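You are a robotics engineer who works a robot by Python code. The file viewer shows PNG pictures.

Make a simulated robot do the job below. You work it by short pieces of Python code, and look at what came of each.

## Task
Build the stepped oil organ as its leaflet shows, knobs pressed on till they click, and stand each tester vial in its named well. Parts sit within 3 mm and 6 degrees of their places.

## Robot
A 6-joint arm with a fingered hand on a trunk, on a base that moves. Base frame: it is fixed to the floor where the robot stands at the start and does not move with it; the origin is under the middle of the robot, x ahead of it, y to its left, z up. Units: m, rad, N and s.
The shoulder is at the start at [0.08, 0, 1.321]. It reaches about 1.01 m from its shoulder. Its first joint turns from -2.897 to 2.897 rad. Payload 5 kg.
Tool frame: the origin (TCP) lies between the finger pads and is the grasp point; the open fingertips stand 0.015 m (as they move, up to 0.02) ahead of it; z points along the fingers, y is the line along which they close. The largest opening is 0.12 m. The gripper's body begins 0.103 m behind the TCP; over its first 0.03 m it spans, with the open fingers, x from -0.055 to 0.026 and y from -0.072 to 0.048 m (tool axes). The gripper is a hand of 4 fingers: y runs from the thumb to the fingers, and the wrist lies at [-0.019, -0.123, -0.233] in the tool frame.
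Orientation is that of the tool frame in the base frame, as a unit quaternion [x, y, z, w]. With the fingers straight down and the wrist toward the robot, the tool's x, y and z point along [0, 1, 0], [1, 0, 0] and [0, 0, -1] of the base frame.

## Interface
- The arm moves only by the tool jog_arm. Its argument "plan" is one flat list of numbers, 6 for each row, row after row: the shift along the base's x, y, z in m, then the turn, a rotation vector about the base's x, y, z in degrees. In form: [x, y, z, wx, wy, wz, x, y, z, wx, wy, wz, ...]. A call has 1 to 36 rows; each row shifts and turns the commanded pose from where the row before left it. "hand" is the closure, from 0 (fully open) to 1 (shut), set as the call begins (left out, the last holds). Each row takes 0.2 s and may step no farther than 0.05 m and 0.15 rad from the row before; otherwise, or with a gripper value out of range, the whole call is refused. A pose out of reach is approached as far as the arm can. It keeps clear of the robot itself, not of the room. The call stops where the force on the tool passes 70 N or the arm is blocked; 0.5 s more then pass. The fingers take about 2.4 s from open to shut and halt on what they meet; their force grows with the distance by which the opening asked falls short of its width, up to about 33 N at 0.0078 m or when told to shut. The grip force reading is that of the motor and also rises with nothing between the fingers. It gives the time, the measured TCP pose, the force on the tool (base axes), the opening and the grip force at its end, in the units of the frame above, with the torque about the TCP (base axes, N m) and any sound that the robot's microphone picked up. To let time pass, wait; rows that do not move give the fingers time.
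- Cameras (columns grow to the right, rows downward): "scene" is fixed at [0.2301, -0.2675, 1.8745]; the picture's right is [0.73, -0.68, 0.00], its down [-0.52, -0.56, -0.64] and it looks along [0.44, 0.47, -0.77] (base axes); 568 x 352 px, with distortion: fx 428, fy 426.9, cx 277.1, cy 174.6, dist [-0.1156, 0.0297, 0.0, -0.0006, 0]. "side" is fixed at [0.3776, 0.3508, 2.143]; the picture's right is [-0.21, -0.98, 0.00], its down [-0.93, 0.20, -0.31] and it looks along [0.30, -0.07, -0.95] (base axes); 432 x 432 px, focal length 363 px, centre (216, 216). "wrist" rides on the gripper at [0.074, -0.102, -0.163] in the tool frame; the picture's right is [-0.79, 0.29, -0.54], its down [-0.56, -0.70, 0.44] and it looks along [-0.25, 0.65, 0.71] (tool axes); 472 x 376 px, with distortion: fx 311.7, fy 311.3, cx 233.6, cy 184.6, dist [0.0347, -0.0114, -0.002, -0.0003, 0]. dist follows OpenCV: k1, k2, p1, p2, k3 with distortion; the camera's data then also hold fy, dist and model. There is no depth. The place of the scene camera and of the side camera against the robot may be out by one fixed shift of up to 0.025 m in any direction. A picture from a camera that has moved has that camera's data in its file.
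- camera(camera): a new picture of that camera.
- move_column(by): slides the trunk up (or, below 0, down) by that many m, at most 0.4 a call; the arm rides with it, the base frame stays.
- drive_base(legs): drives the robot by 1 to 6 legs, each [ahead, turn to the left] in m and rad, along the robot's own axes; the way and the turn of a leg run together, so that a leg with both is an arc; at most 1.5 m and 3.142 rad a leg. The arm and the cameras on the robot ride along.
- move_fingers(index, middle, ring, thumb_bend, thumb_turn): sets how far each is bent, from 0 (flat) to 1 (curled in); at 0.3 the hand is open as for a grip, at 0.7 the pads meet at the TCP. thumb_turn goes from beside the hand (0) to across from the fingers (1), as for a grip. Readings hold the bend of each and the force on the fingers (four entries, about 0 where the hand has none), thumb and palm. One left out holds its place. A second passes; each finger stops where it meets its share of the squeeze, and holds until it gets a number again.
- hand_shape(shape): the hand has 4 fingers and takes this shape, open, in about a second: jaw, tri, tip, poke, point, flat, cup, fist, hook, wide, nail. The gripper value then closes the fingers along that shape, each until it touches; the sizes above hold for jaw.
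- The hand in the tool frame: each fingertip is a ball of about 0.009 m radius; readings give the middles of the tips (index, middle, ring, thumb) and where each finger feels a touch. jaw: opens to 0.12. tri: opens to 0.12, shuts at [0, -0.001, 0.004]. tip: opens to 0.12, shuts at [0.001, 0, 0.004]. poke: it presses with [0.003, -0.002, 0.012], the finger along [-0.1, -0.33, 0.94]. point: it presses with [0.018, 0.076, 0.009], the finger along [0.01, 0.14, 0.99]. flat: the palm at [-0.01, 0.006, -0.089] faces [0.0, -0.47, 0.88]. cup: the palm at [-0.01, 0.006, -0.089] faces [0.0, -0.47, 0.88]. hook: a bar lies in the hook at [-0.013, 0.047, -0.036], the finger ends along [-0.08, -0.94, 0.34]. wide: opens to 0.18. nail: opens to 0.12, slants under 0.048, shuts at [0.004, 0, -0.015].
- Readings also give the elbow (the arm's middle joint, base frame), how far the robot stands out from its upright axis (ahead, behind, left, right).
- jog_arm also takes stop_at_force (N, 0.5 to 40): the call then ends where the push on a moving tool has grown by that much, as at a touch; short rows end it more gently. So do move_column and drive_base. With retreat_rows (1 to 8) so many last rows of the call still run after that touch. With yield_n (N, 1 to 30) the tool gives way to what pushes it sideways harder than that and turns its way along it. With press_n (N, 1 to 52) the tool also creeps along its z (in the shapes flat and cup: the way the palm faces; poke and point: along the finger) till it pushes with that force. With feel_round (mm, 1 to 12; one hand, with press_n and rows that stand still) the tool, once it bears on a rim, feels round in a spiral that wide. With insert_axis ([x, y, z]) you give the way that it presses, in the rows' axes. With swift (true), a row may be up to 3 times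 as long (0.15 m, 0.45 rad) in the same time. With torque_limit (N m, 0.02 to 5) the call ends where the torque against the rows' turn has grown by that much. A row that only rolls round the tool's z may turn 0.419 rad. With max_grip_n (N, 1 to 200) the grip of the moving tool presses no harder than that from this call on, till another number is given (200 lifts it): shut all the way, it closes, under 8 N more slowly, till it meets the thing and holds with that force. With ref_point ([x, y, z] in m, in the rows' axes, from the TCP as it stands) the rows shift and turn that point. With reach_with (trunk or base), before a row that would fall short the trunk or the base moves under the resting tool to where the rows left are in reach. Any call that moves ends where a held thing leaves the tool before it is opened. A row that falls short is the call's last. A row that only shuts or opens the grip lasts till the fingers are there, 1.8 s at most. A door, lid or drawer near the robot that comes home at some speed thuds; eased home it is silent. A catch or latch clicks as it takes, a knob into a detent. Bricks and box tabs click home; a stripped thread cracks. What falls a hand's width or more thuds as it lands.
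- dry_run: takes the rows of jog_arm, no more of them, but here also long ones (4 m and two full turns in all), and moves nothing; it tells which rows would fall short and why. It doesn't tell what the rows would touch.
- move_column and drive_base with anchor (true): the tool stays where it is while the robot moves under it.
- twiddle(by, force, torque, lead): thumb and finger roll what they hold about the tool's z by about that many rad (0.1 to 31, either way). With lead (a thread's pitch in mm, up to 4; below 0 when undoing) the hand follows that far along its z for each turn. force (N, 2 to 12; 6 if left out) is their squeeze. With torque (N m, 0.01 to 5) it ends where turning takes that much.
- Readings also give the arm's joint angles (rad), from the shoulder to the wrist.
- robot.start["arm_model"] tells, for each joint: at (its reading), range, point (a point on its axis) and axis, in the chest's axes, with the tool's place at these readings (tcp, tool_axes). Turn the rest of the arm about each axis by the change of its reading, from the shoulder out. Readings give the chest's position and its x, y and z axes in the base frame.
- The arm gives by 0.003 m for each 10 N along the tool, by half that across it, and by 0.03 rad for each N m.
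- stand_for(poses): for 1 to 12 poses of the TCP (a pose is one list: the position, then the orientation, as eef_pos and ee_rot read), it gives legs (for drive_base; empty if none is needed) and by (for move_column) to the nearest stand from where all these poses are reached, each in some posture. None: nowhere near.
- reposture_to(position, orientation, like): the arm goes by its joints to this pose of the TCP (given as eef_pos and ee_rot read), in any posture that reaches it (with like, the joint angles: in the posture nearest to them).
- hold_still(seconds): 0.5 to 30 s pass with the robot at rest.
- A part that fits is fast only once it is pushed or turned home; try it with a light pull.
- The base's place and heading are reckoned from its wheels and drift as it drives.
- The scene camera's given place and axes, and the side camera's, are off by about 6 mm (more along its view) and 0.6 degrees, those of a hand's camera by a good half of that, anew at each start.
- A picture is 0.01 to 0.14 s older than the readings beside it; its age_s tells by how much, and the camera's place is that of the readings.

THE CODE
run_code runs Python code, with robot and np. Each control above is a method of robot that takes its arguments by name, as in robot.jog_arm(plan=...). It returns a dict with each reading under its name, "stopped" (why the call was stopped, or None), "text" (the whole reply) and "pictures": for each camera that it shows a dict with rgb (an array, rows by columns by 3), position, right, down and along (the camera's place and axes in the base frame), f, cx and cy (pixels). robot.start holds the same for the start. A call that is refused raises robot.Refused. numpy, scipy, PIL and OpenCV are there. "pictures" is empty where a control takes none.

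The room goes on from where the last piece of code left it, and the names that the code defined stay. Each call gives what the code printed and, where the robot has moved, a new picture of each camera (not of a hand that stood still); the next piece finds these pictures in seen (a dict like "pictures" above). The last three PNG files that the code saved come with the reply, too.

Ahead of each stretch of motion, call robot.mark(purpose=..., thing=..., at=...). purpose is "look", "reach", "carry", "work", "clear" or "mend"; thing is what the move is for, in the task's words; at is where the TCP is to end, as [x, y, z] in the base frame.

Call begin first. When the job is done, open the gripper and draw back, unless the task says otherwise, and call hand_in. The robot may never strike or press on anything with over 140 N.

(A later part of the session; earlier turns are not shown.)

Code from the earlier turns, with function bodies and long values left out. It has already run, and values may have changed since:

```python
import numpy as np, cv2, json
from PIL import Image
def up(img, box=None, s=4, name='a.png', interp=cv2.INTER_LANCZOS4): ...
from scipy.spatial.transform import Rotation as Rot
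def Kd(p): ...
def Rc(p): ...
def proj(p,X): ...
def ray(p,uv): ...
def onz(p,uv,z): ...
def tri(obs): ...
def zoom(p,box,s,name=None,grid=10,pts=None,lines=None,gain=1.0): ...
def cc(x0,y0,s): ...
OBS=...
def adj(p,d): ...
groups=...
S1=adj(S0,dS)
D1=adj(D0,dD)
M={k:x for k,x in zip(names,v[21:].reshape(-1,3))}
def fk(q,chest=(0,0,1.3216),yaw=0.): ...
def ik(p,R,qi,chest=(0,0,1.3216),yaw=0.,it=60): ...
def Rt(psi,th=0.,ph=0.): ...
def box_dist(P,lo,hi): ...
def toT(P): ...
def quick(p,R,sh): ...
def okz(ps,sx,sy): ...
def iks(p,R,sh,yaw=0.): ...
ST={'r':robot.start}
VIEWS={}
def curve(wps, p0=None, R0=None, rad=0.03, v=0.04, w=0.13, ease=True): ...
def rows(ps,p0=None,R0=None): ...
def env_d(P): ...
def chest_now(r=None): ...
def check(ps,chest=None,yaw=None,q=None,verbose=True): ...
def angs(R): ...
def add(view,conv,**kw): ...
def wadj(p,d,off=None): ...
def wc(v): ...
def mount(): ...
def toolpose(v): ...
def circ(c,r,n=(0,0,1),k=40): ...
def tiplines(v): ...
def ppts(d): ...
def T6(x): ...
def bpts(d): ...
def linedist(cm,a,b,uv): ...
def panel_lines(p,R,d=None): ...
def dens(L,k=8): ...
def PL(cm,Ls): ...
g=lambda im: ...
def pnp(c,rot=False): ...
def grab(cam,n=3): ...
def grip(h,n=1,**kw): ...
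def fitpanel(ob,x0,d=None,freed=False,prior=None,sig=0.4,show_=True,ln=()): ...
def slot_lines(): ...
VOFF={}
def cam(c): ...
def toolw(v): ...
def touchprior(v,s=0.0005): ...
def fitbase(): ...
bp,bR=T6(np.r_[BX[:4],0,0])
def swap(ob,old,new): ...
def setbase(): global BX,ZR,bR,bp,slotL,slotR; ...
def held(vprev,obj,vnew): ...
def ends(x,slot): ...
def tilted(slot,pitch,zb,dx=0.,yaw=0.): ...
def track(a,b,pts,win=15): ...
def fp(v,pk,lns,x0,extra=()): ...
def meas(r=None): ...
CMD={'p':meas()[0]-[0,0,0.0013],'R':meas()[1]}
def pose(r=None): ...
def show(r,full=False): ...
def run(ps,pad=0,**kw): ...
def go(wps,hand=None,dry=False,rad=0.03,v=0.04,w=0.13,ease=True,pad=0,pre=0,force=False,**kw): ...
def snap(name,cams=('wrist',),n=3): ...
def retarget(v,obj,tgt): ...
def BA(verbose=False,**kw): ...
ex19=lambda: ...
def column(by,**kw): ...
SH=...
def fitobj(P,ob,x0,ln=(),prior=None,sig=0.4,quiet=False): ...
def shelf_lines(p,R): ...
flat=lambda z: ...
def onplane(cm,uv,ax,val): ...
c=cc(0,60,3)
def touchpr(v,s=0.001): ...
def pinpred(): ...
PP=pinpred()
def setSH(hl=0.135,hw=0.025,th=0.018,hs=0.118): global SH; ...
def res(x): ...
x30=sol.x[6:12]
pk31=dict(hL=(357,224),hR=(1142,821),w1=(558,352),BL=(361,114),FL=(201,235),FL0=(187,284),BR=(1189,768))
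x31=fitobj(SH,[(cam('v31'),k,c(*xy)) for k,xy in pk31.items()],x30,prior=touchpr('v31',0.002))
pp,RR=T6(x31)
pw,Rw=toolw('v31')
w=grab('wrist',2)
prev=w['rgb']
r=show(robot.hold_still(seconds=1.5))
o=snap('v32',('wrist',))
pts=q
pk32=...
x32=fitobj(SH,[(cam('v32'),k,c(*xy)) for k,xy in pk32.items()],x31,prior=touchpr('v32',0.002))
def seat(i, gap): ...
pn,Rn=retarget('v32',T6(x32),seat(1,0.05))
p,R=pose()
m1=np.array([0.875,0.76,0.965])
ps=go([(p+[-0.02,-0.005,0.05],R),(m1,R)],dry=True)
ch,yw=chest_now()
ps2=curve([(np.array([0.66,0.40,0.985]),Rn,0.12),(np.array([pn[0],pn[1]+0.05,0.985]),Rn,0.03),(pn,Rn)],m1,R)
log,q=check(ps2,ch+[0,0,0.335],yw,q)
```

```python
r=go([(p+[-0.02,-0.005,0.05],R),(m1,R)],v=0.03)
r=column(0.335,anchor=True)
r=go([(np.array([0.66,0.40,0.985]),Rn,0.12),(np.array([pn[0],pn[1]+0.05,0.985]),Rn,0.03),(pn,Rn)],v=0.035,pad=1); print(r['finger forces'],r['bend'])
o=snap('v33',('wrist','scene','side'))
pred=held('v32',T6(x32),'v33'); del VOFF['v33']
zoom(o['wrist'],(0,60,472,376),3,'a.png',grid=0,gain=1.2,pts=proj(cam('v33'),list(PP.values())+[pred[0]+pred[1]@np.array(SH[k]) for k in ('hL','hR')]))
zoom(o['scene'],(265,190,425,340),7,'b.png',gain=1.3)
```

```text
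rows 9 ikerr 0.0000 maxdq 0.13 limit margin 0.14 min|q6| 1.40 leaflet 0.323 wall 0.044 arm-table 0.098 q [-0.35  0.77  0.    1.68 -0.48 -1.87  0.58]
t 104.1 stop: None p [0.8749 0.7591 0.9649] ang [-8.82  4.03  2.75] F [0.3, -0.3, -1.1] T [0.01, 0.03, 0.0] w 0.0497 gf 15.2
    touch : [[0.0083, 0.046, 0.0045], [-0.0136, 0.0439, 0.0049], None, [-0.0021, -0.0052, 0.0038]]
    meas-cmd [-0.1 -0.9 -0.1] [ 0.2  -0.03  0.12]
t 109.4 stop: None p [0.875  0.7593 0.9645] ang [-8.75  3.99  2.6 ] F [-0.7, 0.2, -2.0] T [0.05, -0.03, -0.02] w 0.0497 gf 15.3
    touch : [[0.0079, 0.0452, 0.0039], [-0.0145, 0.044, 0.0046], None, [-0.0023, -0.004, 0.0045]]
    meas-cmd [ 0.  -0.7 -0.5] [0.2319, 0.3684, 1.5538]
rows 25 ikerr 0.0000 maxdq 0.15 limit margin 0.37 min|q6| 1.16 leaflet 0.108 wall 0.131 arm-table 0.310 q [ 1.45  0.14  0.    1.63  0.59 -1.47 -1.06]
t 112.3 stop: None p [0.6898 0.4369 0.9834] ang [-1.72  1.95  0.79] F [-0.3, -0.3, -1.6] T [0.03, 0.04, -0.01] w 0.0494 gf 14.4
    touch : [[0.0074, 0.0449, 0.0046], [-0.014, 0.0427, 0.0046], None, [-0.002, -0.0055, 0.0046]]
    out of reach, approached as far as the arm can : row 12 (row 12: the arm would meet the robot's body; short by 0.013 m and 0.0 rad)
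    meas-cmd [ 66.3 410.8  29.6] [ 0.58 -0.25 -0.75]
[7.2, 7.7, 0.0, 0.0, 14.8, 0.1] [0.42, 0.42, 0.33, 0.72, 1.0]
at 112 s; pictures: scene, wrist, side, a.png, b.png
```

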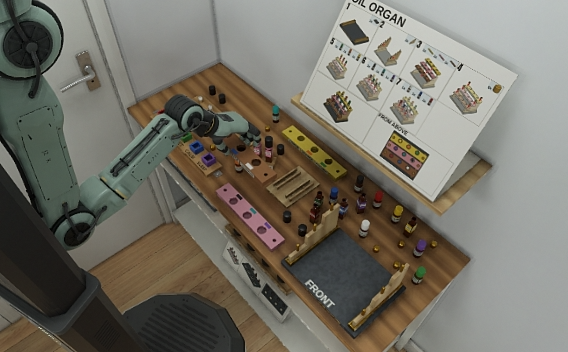

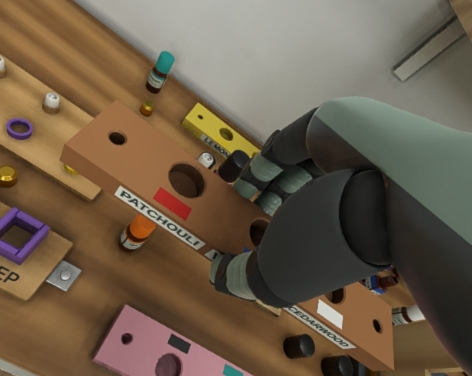

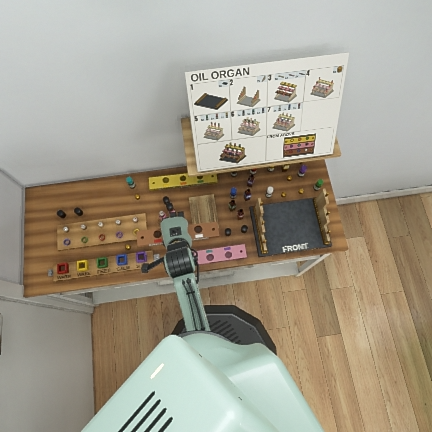

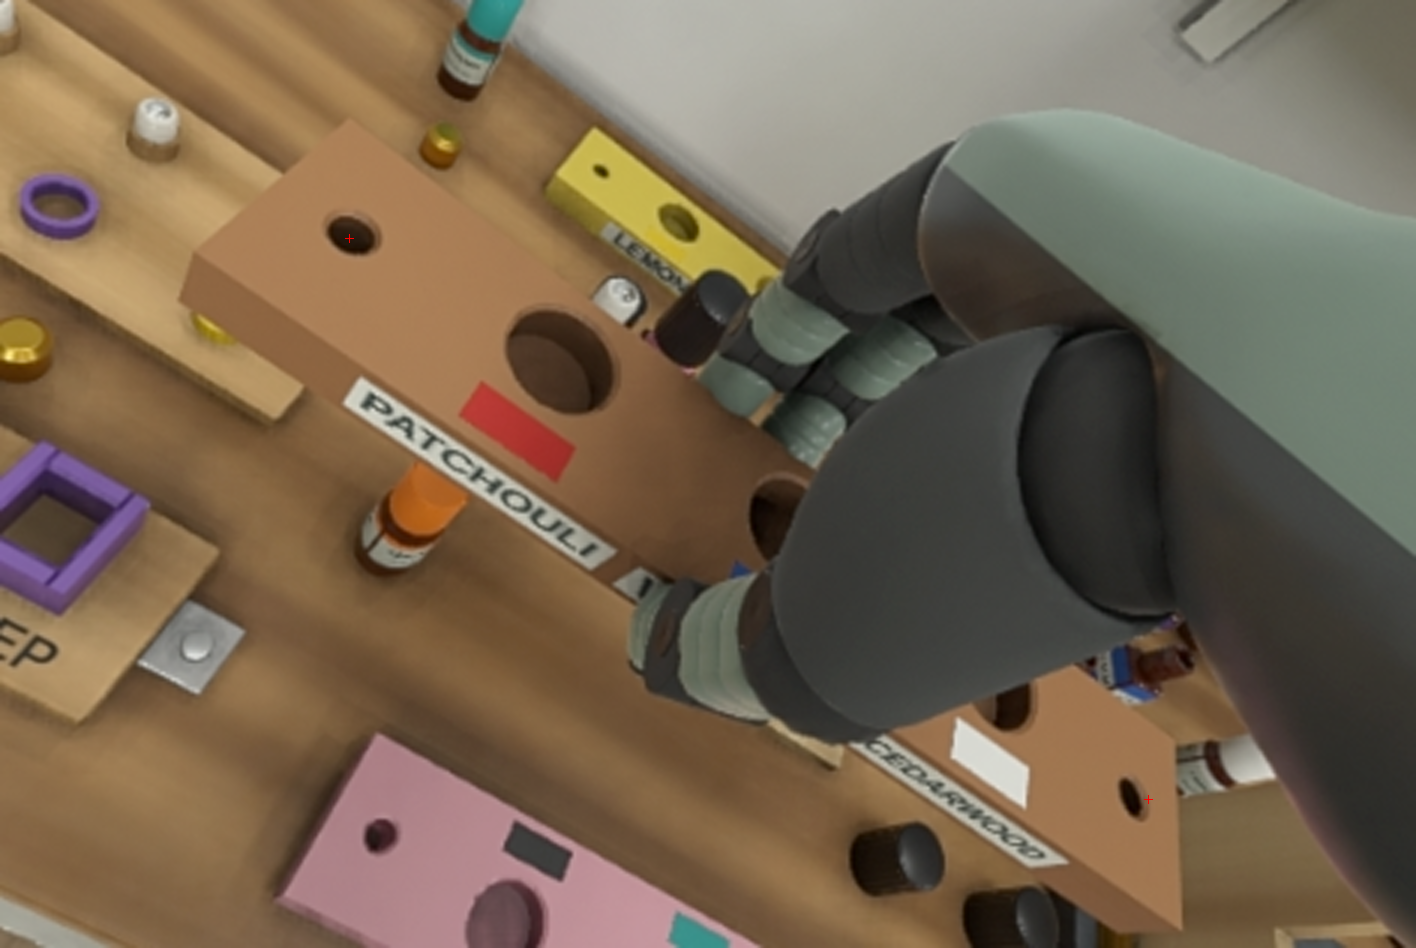

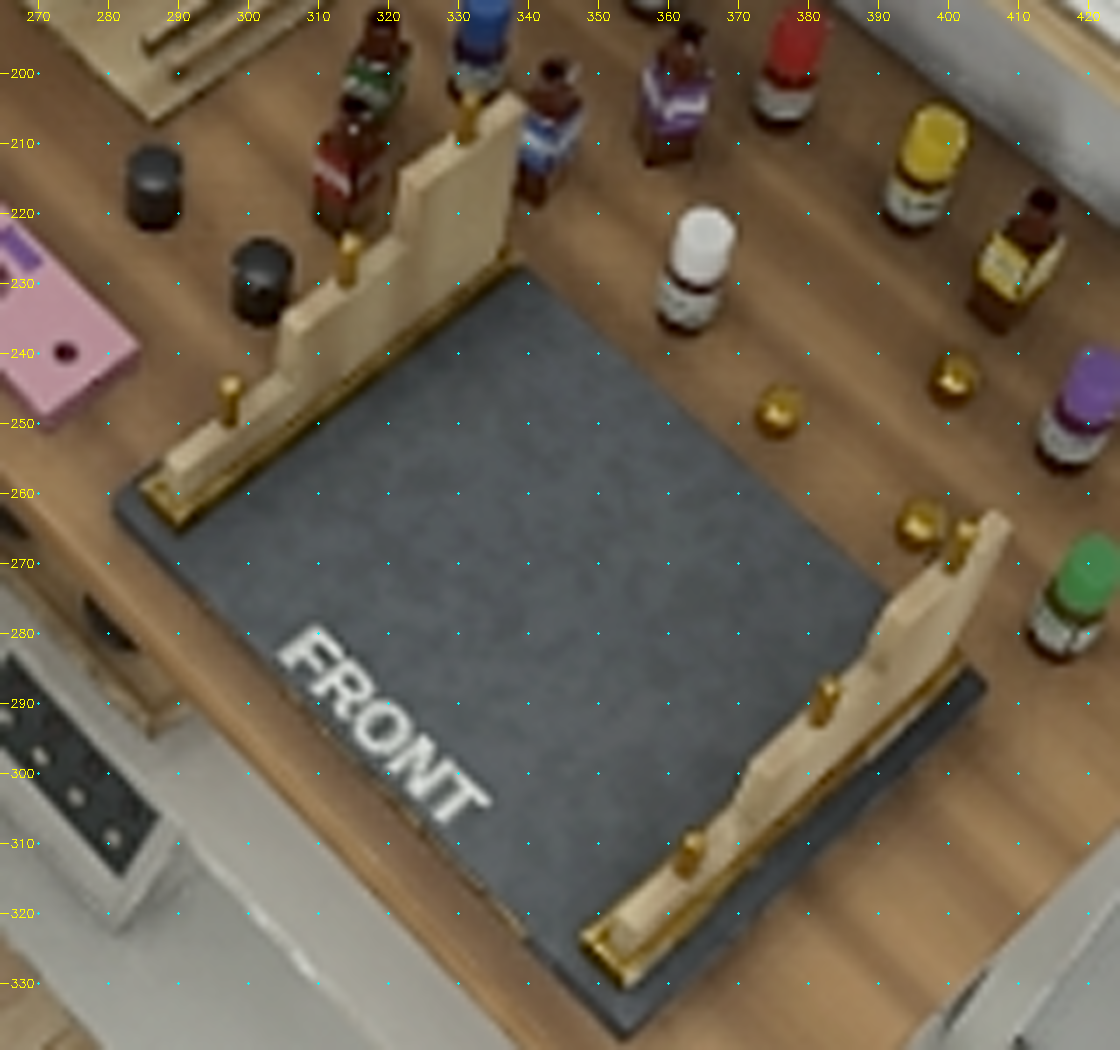

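```python
print(ST['r']['joint angles'],ST['r']['elbow'])
CMD['p'],CMD['R']=meas(); VIEWS['v33']['cmd']=pose()
def run(ps,pad=0,**kw):
    pl=rows(ps)+[0.]*6*pad; short=False
    while pl:
        r=robot.jog_arm(plan=pl[:216],**kw); pl=pl[216:]; show(r)
        short=any(k.startswith('out of reach') for k in r)
        if r['stopped'] or short: break
    if r['stopped'] or short or 'press_n' in kw or 'yield_n' in kw: CMD['p'],CMD['R']=meas()
    elif ps: CMD['p'],CMD['R']=ps[-1][0].copy(),ps[-1][1].copy()
    print('    meas-cmd',np.round((meas()[0]-CMD['p'])*1000,1),np.round(np.degrees(Rot.from_matrix(meas()[1]@CMD['R'].T).as_rotvec()),2))
    return r
def dryok(ps):
    t=robot.dry_run(plan=rows(ps)[:216])['text']; ok=t.startswith('every row is in reach')
    if not ok: print(t[:600])
    return ok
def go(wps,hand=None,dry=False,rad=0.03,v=0.04,w=0.13,ease=True,pad=0,pre=0,force=False,**kw):
    ps=[pose()]*pre+curve(wps,rad=rad,v=v,w=w,ease=ease); log,q=check(ps)
    ok=dryok(ps) if len(ps)>3 else True
    if dry: print('dry ok',ok); return ps
    if not force: assert ok and log[:,0].max()<0.002 and log[:,4].min()>0.004 and log[:,5].min()>0.004 and log[:,6].min()>0.03,'path check failed'
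    if hand is not None: kw['hand']=float(hand)
    return run(ps,pad,**kw)
for xm in (0.69,0.70,0.71):
    go([(np.array([xm,0.33,1.0]),Rn,0.06),(np.array([xm-0.02,0.2,1.0]),Rn,0.06),(np.array([pn[0],pn[1]+0.04,0.99]),Rn,0.03),(pn,Rn)],v=0.035,dry=True)
```

```text
[0.248, -0.293, 0.0, 2.161, -0.047, -1.208, 0.126] [0.2257, 0.3878, 1.1495]
rows 15 ikerr 0.0000 maxdq 0.13 limit margin 0.39 min|q6| 1.21 leaflet 0.085 wall 0.285 arm-table 0.334 q [ 1.45  0.14  0.    1.63  0.59 -1.47 -1.06]
would fall short: row 1, 2, 3, 4, 5, 6, 7, 8, 9, 10, 11, 12, 13, 14, 15 (row 1: the arm would meet the robot's body; short by 0.008 m and 0.0 rad; another posture of the arm reaches the last pose; with reach_with the robot looks for a place from which the rows are in reach)
fingertips at the last pose, as now bent (base frame): [[0.675, 0.035, 0.951], [0.674, 0.014, 0.95], [0.687, -0.009, 0.955], [0.611, 0.028, 0.951]]
dry ok False
rows 15 ikerr 0.0000 maxdq 0.13 limit margin 0.40 min|q6| 1.21 leaflet 0.076 wall 0.276 arm-table 0.334 q [ 1.45  0.14  0.    1.63  0.59 -1.47 -1.06]
dry ok True
rows 15 ikerr 0.0000 maxdq 0.12 limit margin 0.41 min|q6| 1.21 leaflet 0.067 wall 0.267 arm-table 0.334 q [ 1.45  0.14  0.    1.63  0.59 -1.47 -1.06]
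dry ok True
at 112 s; pictures: scene, wrist, side
```

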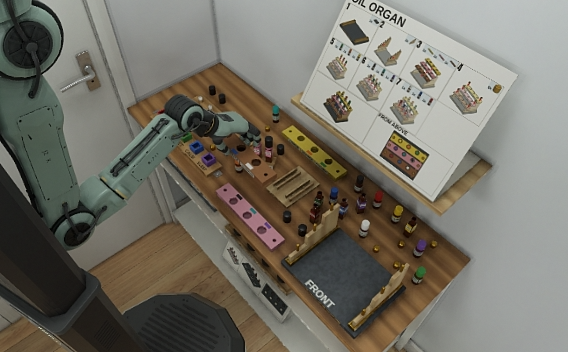

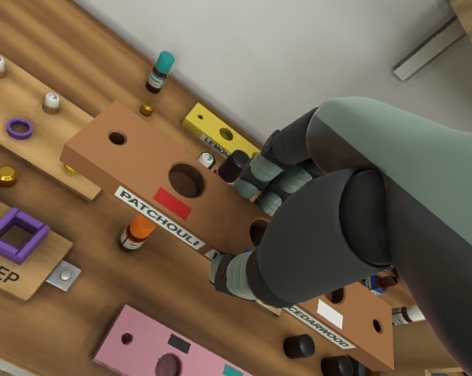

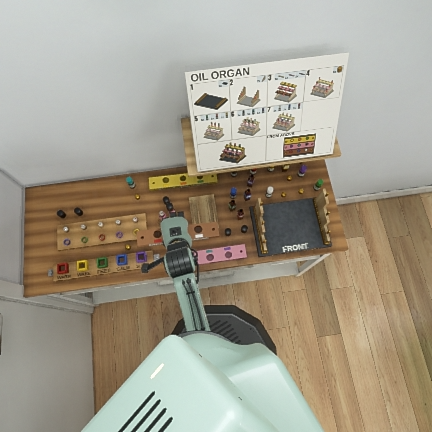

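```python
c=cc(0,60,3)
add('v33',c,k5=(441,145),k6=(21,350),yelL=(601,171),yelw1=(678,222),pinkL=(381,835),pinkBL=(378,733),pinkFL=(276,899))
Rn2=Rt(-1.0,-0.6,0.55)
r=go([(np.array([0.705,0.33,1.005]),Rn2,0.06),(np.array([0.68,0.2,1.005]),Rn2,0.06),(np.array([pn[0],pn[1]+0.04,0.99]),Rn2,0.03),(pn,Rn2)],v=0.035,pad=1); print(r['finger forces'],r['bend'])
o=snap('v34',('wrist','scene','side'))
pred=held('v32',T6(x32),'v34'); del VOFF['v34']
zoom(o['wrist'],(0,60,472,376),3,'a.png',grid=0,gain=1.2,pts=proj(cam('v34'),list(PP.values())))
zoom(o['scene'],(265,190,425,340),7,'b.png',gain=1.3)
```

```text
rows 15 ikerr 0.0000 maxdq 0.12 limit margin 0.40 min|q6| 1.21 leaflet 0.071 wall 0.273 arm-table 0.334 q [ 1.44  0.12  0.    1.66  0.57 -1.45 -1.07]
t 115.7 stop: None p [0.6231 0.0286 0.9542] ang [-1.08 -0.45  0.7 ] F [0.7, -0.5, -1.7] T [0.01, 0.03, 0.02] w 0.0493 gf 14.7
    touch : [[0.0074, 0.0447, 0.0043], [-0.0144, 0.0452, 0.0054], None, [-0.0034, -0.0059, 0.0045]]
    meas-cmd [-0.4  2.5  0.3] [ 0.15 -0.16 -0.08]
[7.1, 7.3, 0.0, 0.1, 14.6, 0.0] [0.42, 0.42, 0.33, 0.72, 1.0]
at 116 s; pictures: scene, wrist, side, a.png, b.png
```

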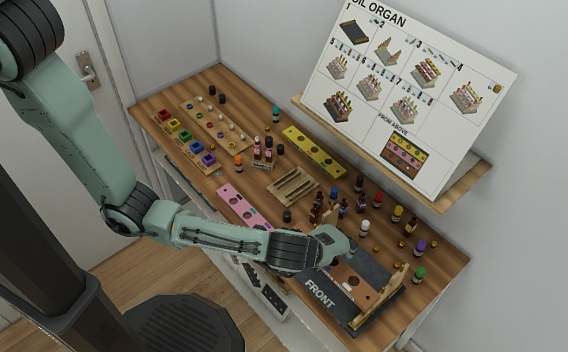

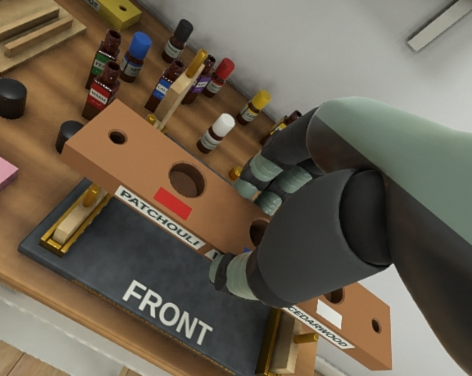

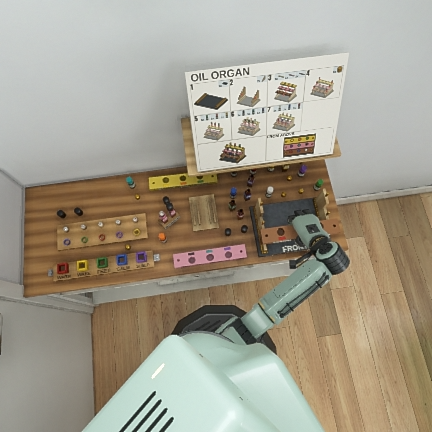

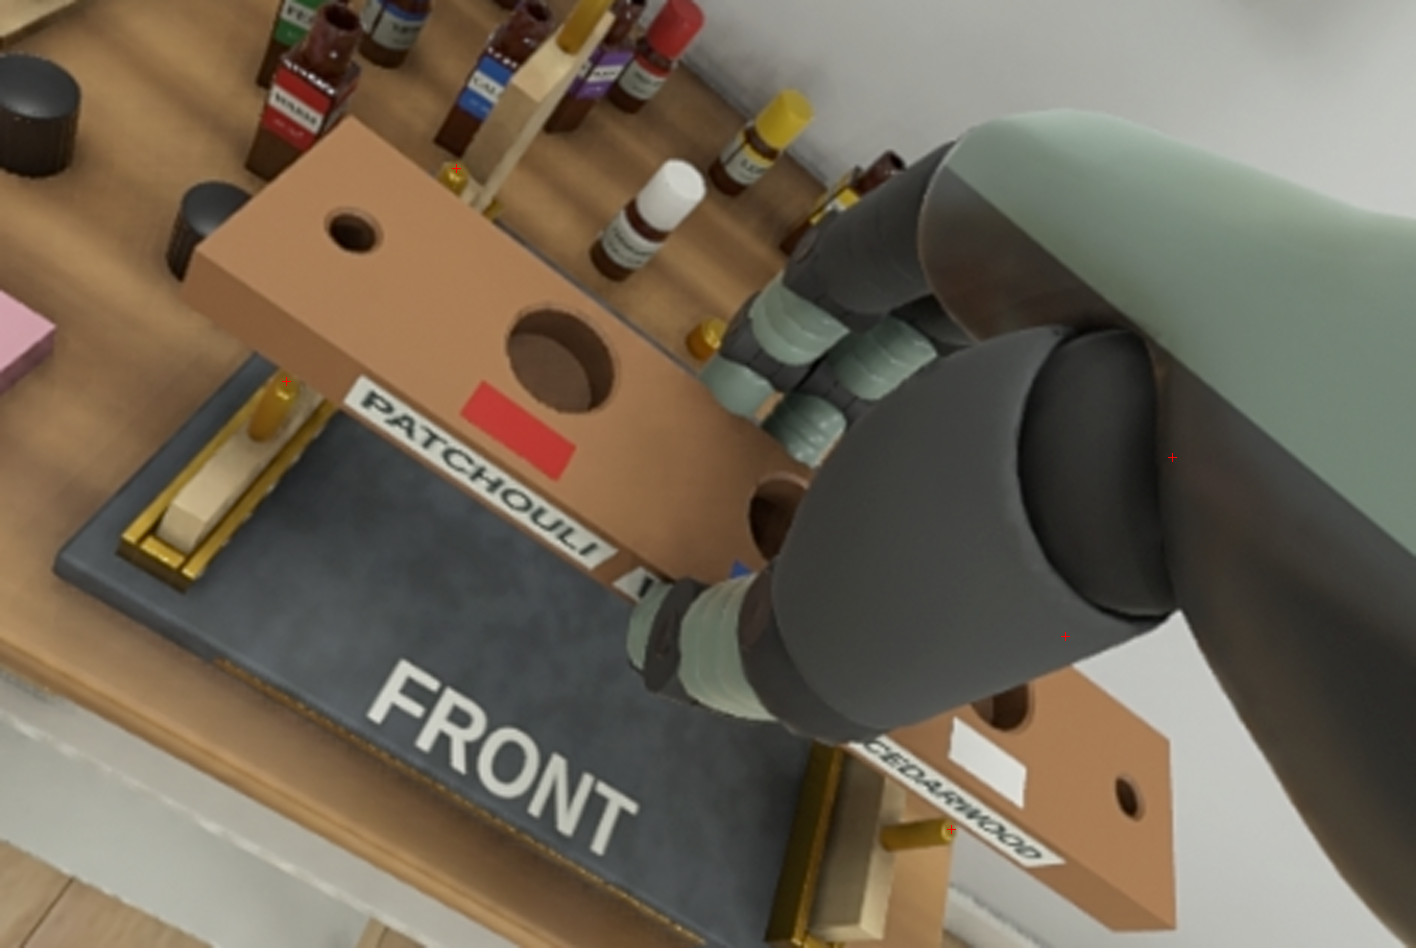

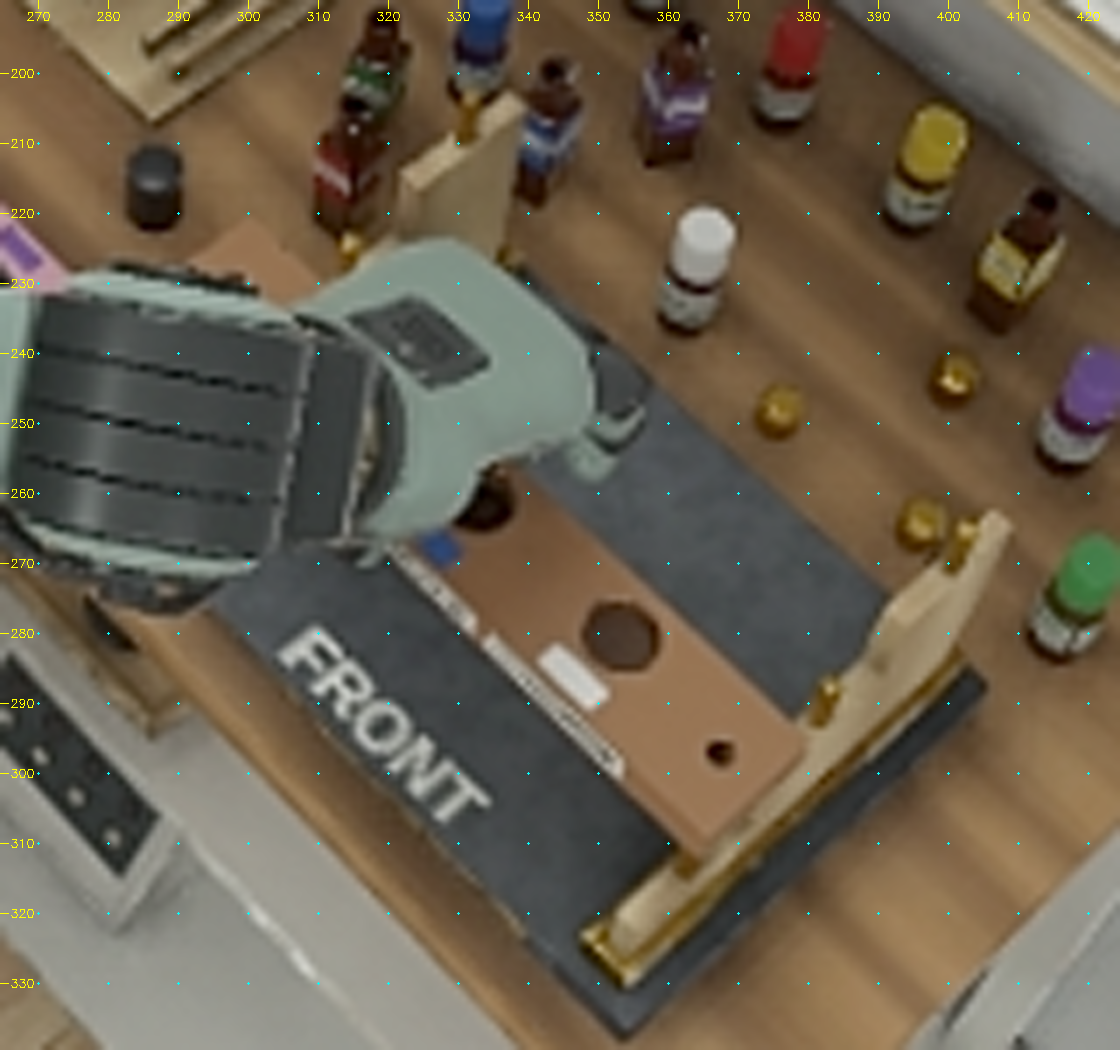

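```python
o=VIEWS['v34']
zoom(o['wrist'],(50,0,290,210),5,'a.png',grid=0,gain=1.2)
a=zoom(o['wrist'],(255,270,405,376),7,grid=0,gain=1.2)
b=zoom(o['side'],(250,205,345,255),11,grid=0,gain=1.2)
Image.fromarray(np.vstack([a[:,:1045],b[:,:1045]])).save('b.png')
t1=zoom(VIEWS['v16']['wrist'],(395,0,465,70),7,grid=0);t2=zoom(VIEWS['v21']['wrist'],(270,25,340,95),7,grid=0);t3=zoom(VIEWS['v22']['wrist'],(250,65,320,135),7,grid=0)
Image.fromarray(np.hstack([t1,t2,t3])).save('c.png')
```

```text
at 116 s; pictures: a.png, b.png, c.png
```

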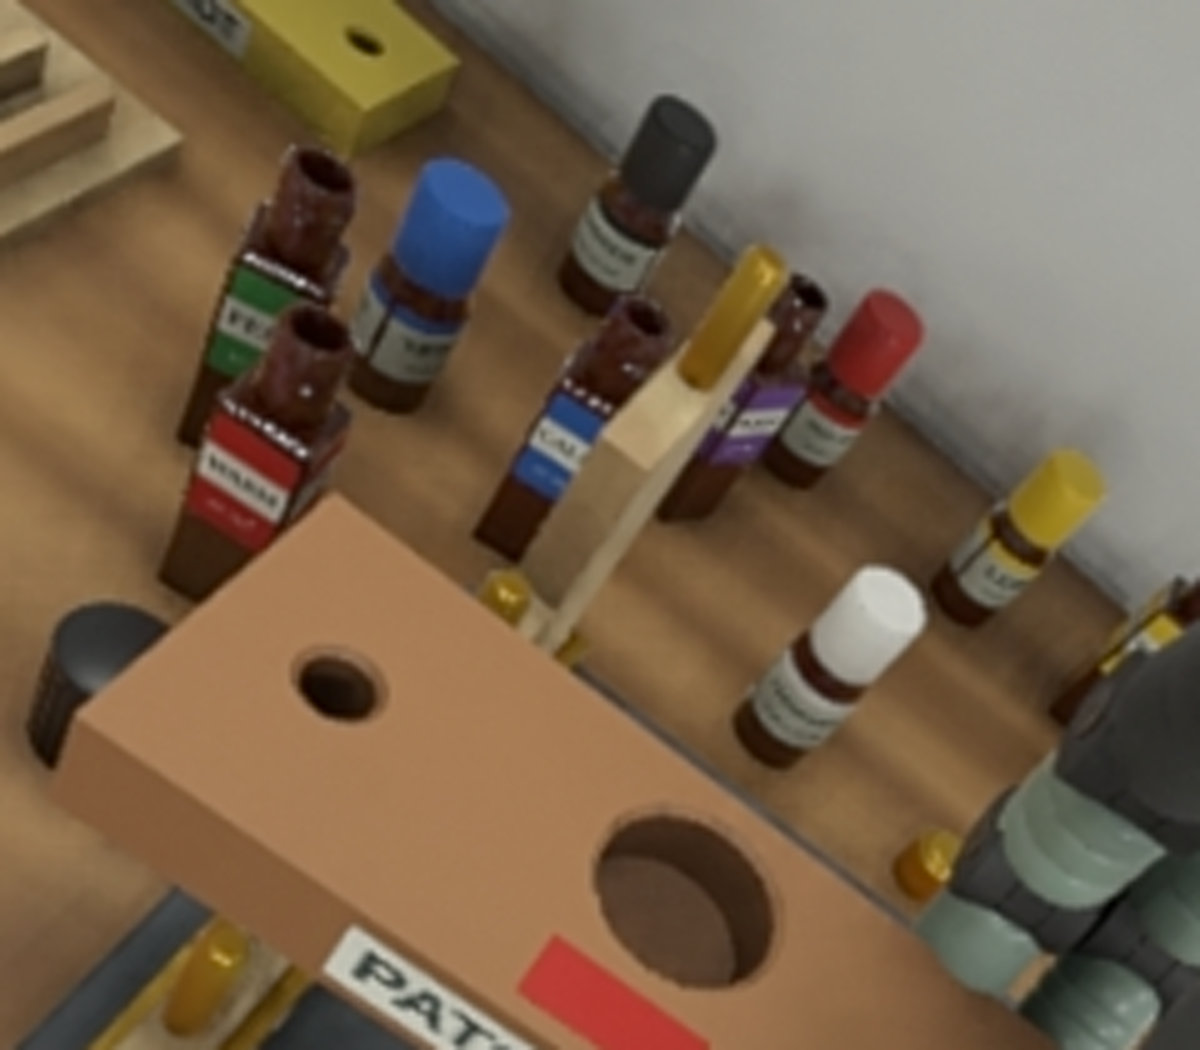

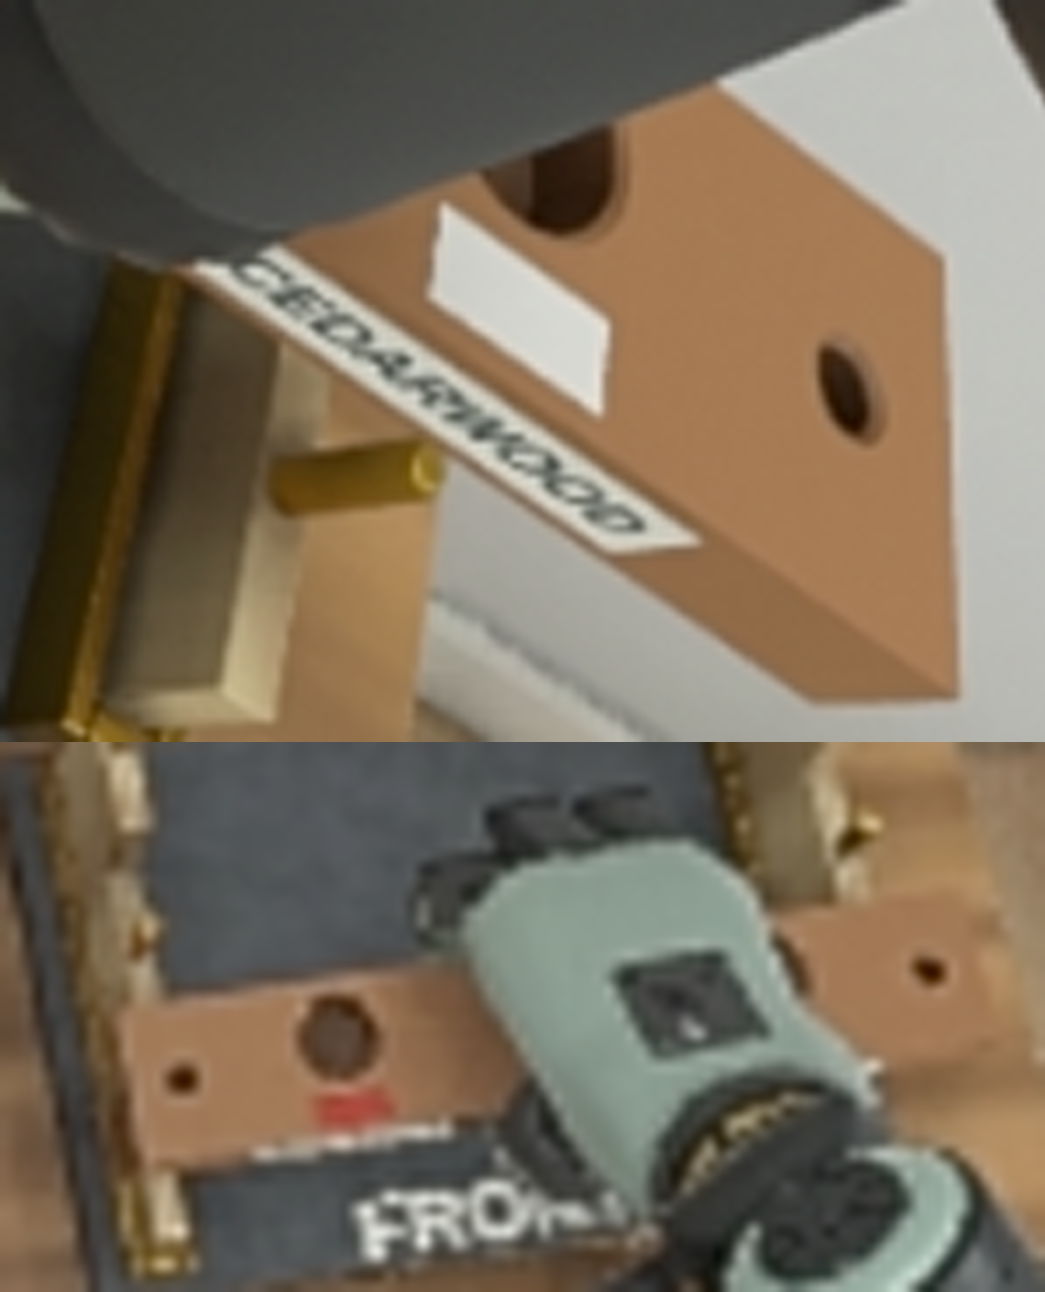

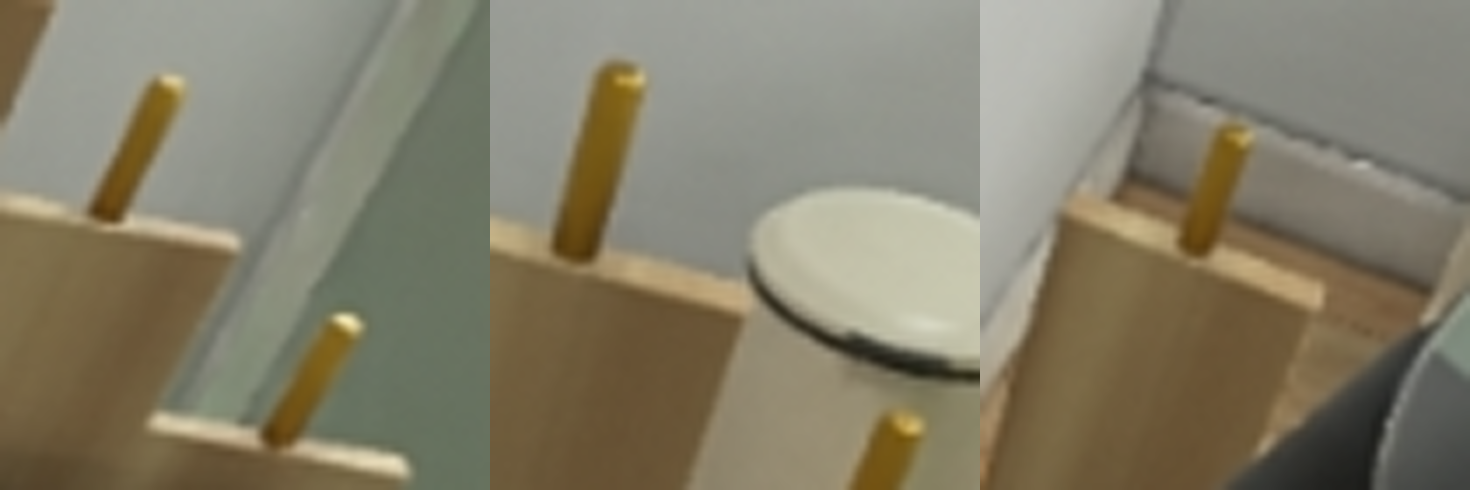

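```python
for k in ('L3','L1'): OBS[k].pop('v21',None)
OBS['white'].pop('v21'); 
ca=cc(50,0,5); cb=cc(255,270,7); cd=cc(250,205,11); cs2=cc(265,190,7)
add('v34',ca,yelR=(365,40),sqG=(323,172),sqR=(319,328),blue=(466,192),black=(684,121),sqB=(646,316),sqP=(810,295),red=(894,315),yellow=(1078,477),white=(893,595),L3=(767,262),L2=(510,585),L1=(227,939))
add('v34',cb,R1=(431,470)); add('v34',cc(0,60,3),pinkBR=(56,328))
add('v16',cc(395,0,7),R2=(171,79),R1=(347,319)); add('v21',cc(270,25,7),R3=(135,69),R2=(415,418)); add('v22',cc(250,65,7),R3=(255,130)); add('v15',cc(100,130,4),R3=(416,336))
add('S',cc(275,190,8),L1=(183,438),L2=(321,276),R1=(715,958),R2=(870,784),R3=(1026,604))
add('D',cc(240,185,12),R1=(1076,553),R2=(1068,328),R3=(1058,100),L1=(302,666))
groups+=[['L1','R1'],['L2','R2'],['L3','R3']]
for k in PP: M[k]=PP[k].copy()
BA(list(PP))
for k in PP: print(k,np.round((M[k]-PP[k])@bR*1000,1))
W=cam('v34')
ob=[(W,k,ca(*xy)) for k,xy in dict(hL=(341,685),w1=(686,900),BL=(335,489),FL=(76,714),FL0=(48,788)).items()]+[(W,k,cb(*xy)) for k,xy in dict(hR=(853,390),BR=(945,258),FR=(960,696),FR0=(812,704)).items()]
obf=[(D1,k,cd(*xy)) for k,xy in dict(hL=(182,337),hR=(929,228),w1=(339,293)).items()]+[(S1,k,cs2(*xy)) for k,xy in dict(hR=(720,752),w3=(621,635),BL=(248,220)).items()]
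def holes(x,i):
    p,R=T6(x)
    for s in 'LR': print(s,'hole bottom - pin tip (mm)',np.round((p+R@(np.array(SH['h'+s])+[0,0,-0.017])-M[s+str(i)])@bR*1000,1))
x34=fitobj(SH,ob,np.r_[seat(1,0.05)[0],-0.05,0,0]); holes(x34,1)
x34=fitobj(SH,ob+obf,x34,prior=touchpr('v34',0.001)); holes(x34,1)
```

```text
cost 121.9 hand-eye [-0.0005  0.0013  0.0004 -0.0072 -0.0019  0.0001] sd [0.0005 0.0007 0.0014 0.0009 0.001  0.0009] drift [-0.0003  0.0024 -0.0005] intr [-0. -0.  0.]
D 60 rms 0.25  [('pR3', [0.0, -1.0])]
S 67 rms 0.20  []
v0 12 rms 0.23 [-0.  -0.2  0.2  0.  -0.  -0. ] []
v1 11 rms 0.24 [ 0.   0.2  0.7  0.  -0.3 -0. ] []
v15 3 rms 0.25 [-0.4 -0.3  0.1 -0.   0.1  0. ] []
v16 15 rms 0.26 [ 0.4 -0.5 -0.2  0.5 -0.4 -0.4] []
v19 13 rms 0.15 [ 0.2 -0.5 -0.4  0.   0.   0. ] []
v2 12 rms 0.20 [ 0.2  0.5  0.5 -0.1 -0.2  0.2] []
v21 4 rms 0.14 [ 0.3 -0.4 -0.  -0.  -0.  -0.2] []
v22 12 rms 0.19 [-0.4 -0.1 -1.3  0.2  0.1 -0.1] []
v23 6 rms 0.04 [-0.2 -0.  -0.  -0.1  0.1 -0.2] []
v25 2 rms 0.06 [-0.2 -0.2 -0.  -0.1  0.1  0.1] []
v3 23 rms 0.16 [-0.1 -0.2  0.6 -0.6  0.  -0.2] []
v33 7 rms 0.09 [ 0.3  0.8  0.7  0.2 -0.4  0. ] []
v34 15 rms 0.22 [-0.1 -0.  -0.4 -0.5  0.5  0.3] []
v4 14 rms 0.25 [-0.9  1.1  0.5 -0.4 -0.1  0.5] []
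v6 6 rms 0.39 [ 0.8  0.1 -0.5  0.   0.  -0.3] [('green', [-1.0, 0.4])]
v7 4 rms 0.26 [-0.   0.  -0.4  0.1  0.2  0. ] []
L3 [0.7635 0.1165 0.9665] [0.6 0.6 1.4]
L1 [0.6482 0.1234 0.8872] [0.7 0.6 1.5]
L2 [0.706  0.1201 0.927 ] [0.9 0.6 1.5]
R1 [ 0.6349 -0.1127  0.887 ] [0.6 0.8 1.5]
R2 [ 0.6934 -0.1159  0.9271] [0.6 0.9 1.4]
R3 [ 0.7513 -0.1186  0.9669] [0.6 0.8 1.4]
L1 [ 0.1 -0.3 -1.5]
L2 [-0.  -0.4 -1.7]
L3 [-0.4 -0.7 -2.1]
R1 [ 0.1 -0.4 -1.6]
R2 [ 0.7 -0.3 -1.5]
R3 [ 0.7  0.3 -1.7]
p [0.6409 0.0083 0.9544] ypr [-2.9  -0.69  0.56] sd mm [0.3 0.3 0.5] [0.2  0.48 0.27] res [-0.1 -0.4  1.8 -0.6 -0.4  0.2 -0.1 -0.1  0.2  0.8 -0.2  0.2  0.   0.5 -0.3  0.1  0.8 -0.7]
L hole bottom - pin tip (mm) [-1.3  2.7 51.4]
R hole bottom - pin tip (mm) [ 0.2  3.3 49.3]
p [0.6413 0.0085 0.954 ] ypr [-3.07 -0.69  0.29] sd mm [0.3 0.2 0.5] [0.18 0.55 0.26] res [-0.3 -0.4  1.3 -0.8 -0.5  0.5 -0.  -0.2  0.4  0.7 -0.3  0.1  0.1  0.4 -0.3  0.   0.9 -0.7  0.2  0.2  0.1  0.3  0.1  0.4 -0.1  0.4 -0.1  0.3  0.  -0.4  0.1]
L hole bottom - pin tip (mm) [-0.6  2.9 50.5]
R hole bottom - pin tip (mm) [ 0.1  3.5 49.4]
at 116 s; pictures: none, as the robot has not moved
```

```python
for k in PP: PP[k]=M[k].copy()
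def retarget2(v,obj,tgt,k=0.6):
    pn,Rn=retarget(v,obj,tgt); lag=toolw(v)[0]-VIEWS[v]['cmd'][0]; return pn+k*lag*np.array([1,1,0]),Rn
pn,Rn=retarget2('v34',T6(x34),seat(1,0.004)); print(pn-pose()[0],angs(Rn))
r=go([(pn,Rn)],v=0.014,pad=2)
o=snap('v35',('wrist','scene','side'))
def tofix(v,vref,keys):
    # carry landmarks over from a reference view by tracking, and solve this view's offset
    pass
pred=held('v34',T6(x34),'v35')
zoom(o['wrist'],(30,0,290,230),5,'a.png',grid=0,gain=1.2,pts=proj(cam('v35'),[M[k] for k in ('L2','L3','white','red','yellow','black','blue','sqR','sqG','yelR')]+[pred[0]+pred[1]@np.array(SH[k]) for k in ('hL','BL','FL')]))
a=zoom(o['wrist'],(255,270,405,376),7,grid=0,gain=1.2,pts=proj(cam('v35'),[pred[0]+pred[1]@np.array(SH[k]) for k in ('hR','BR','FR')]+[M['R1']-[0,0,0.0275]]))
b=zoom(o['side'],(250,205,345,255),11,grid=0,gain=1.2)
Image.fromarray(np.vstack([a[:,:1045],b[:,:1045]])).save('b.png')
zoom(o['scene'],(265,190,425,340),7,'c.png',gain=1.3)
holes(np.r_[pred[0],Rot.from_matrix(pred[1]).as_euler('ZYX')],1)
```

```text
[ 0.     -0.0016 -0.0458] [-1.17 -0.87 -0.15]
rows 6 ikerr 0.0000 maxdq 0.03 limit margin 0.57 min|q6| 1.34 leaflet 0.146 wall 0.333 arm-table 0.297 q [ 1.43  0.12  0.    1.53  0.57 -1.34 -1.13]
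t 117.3 stop: None p [0.6233 0.0271 0.907 ] ang [-1.58 -1.14 -0.29] F [0.4, 0.0, -2.1] T [0.03, 0.0, 0.03] w 0.0493 gf 14.5
    mean force : [0.35, -0.05, -1.81]
    touch : [[0.0065, 0.0446, 0.0041], [-0.0137, 0.0448, 0.0047], None, [-0.002, -0.0054, 0.0045]]
    meas-cmd [-0.2  2.6 -1. ] [-0.26  0.15 -0.41]
L hole bottom - pin tip (mm) [0.3 1.  1.8]
R hole bottom - pin tip (mm) [-1.1  1.6  3.7]
at 117 s; pictures: scene, wrist, side, a.png, b.png, c.png
```

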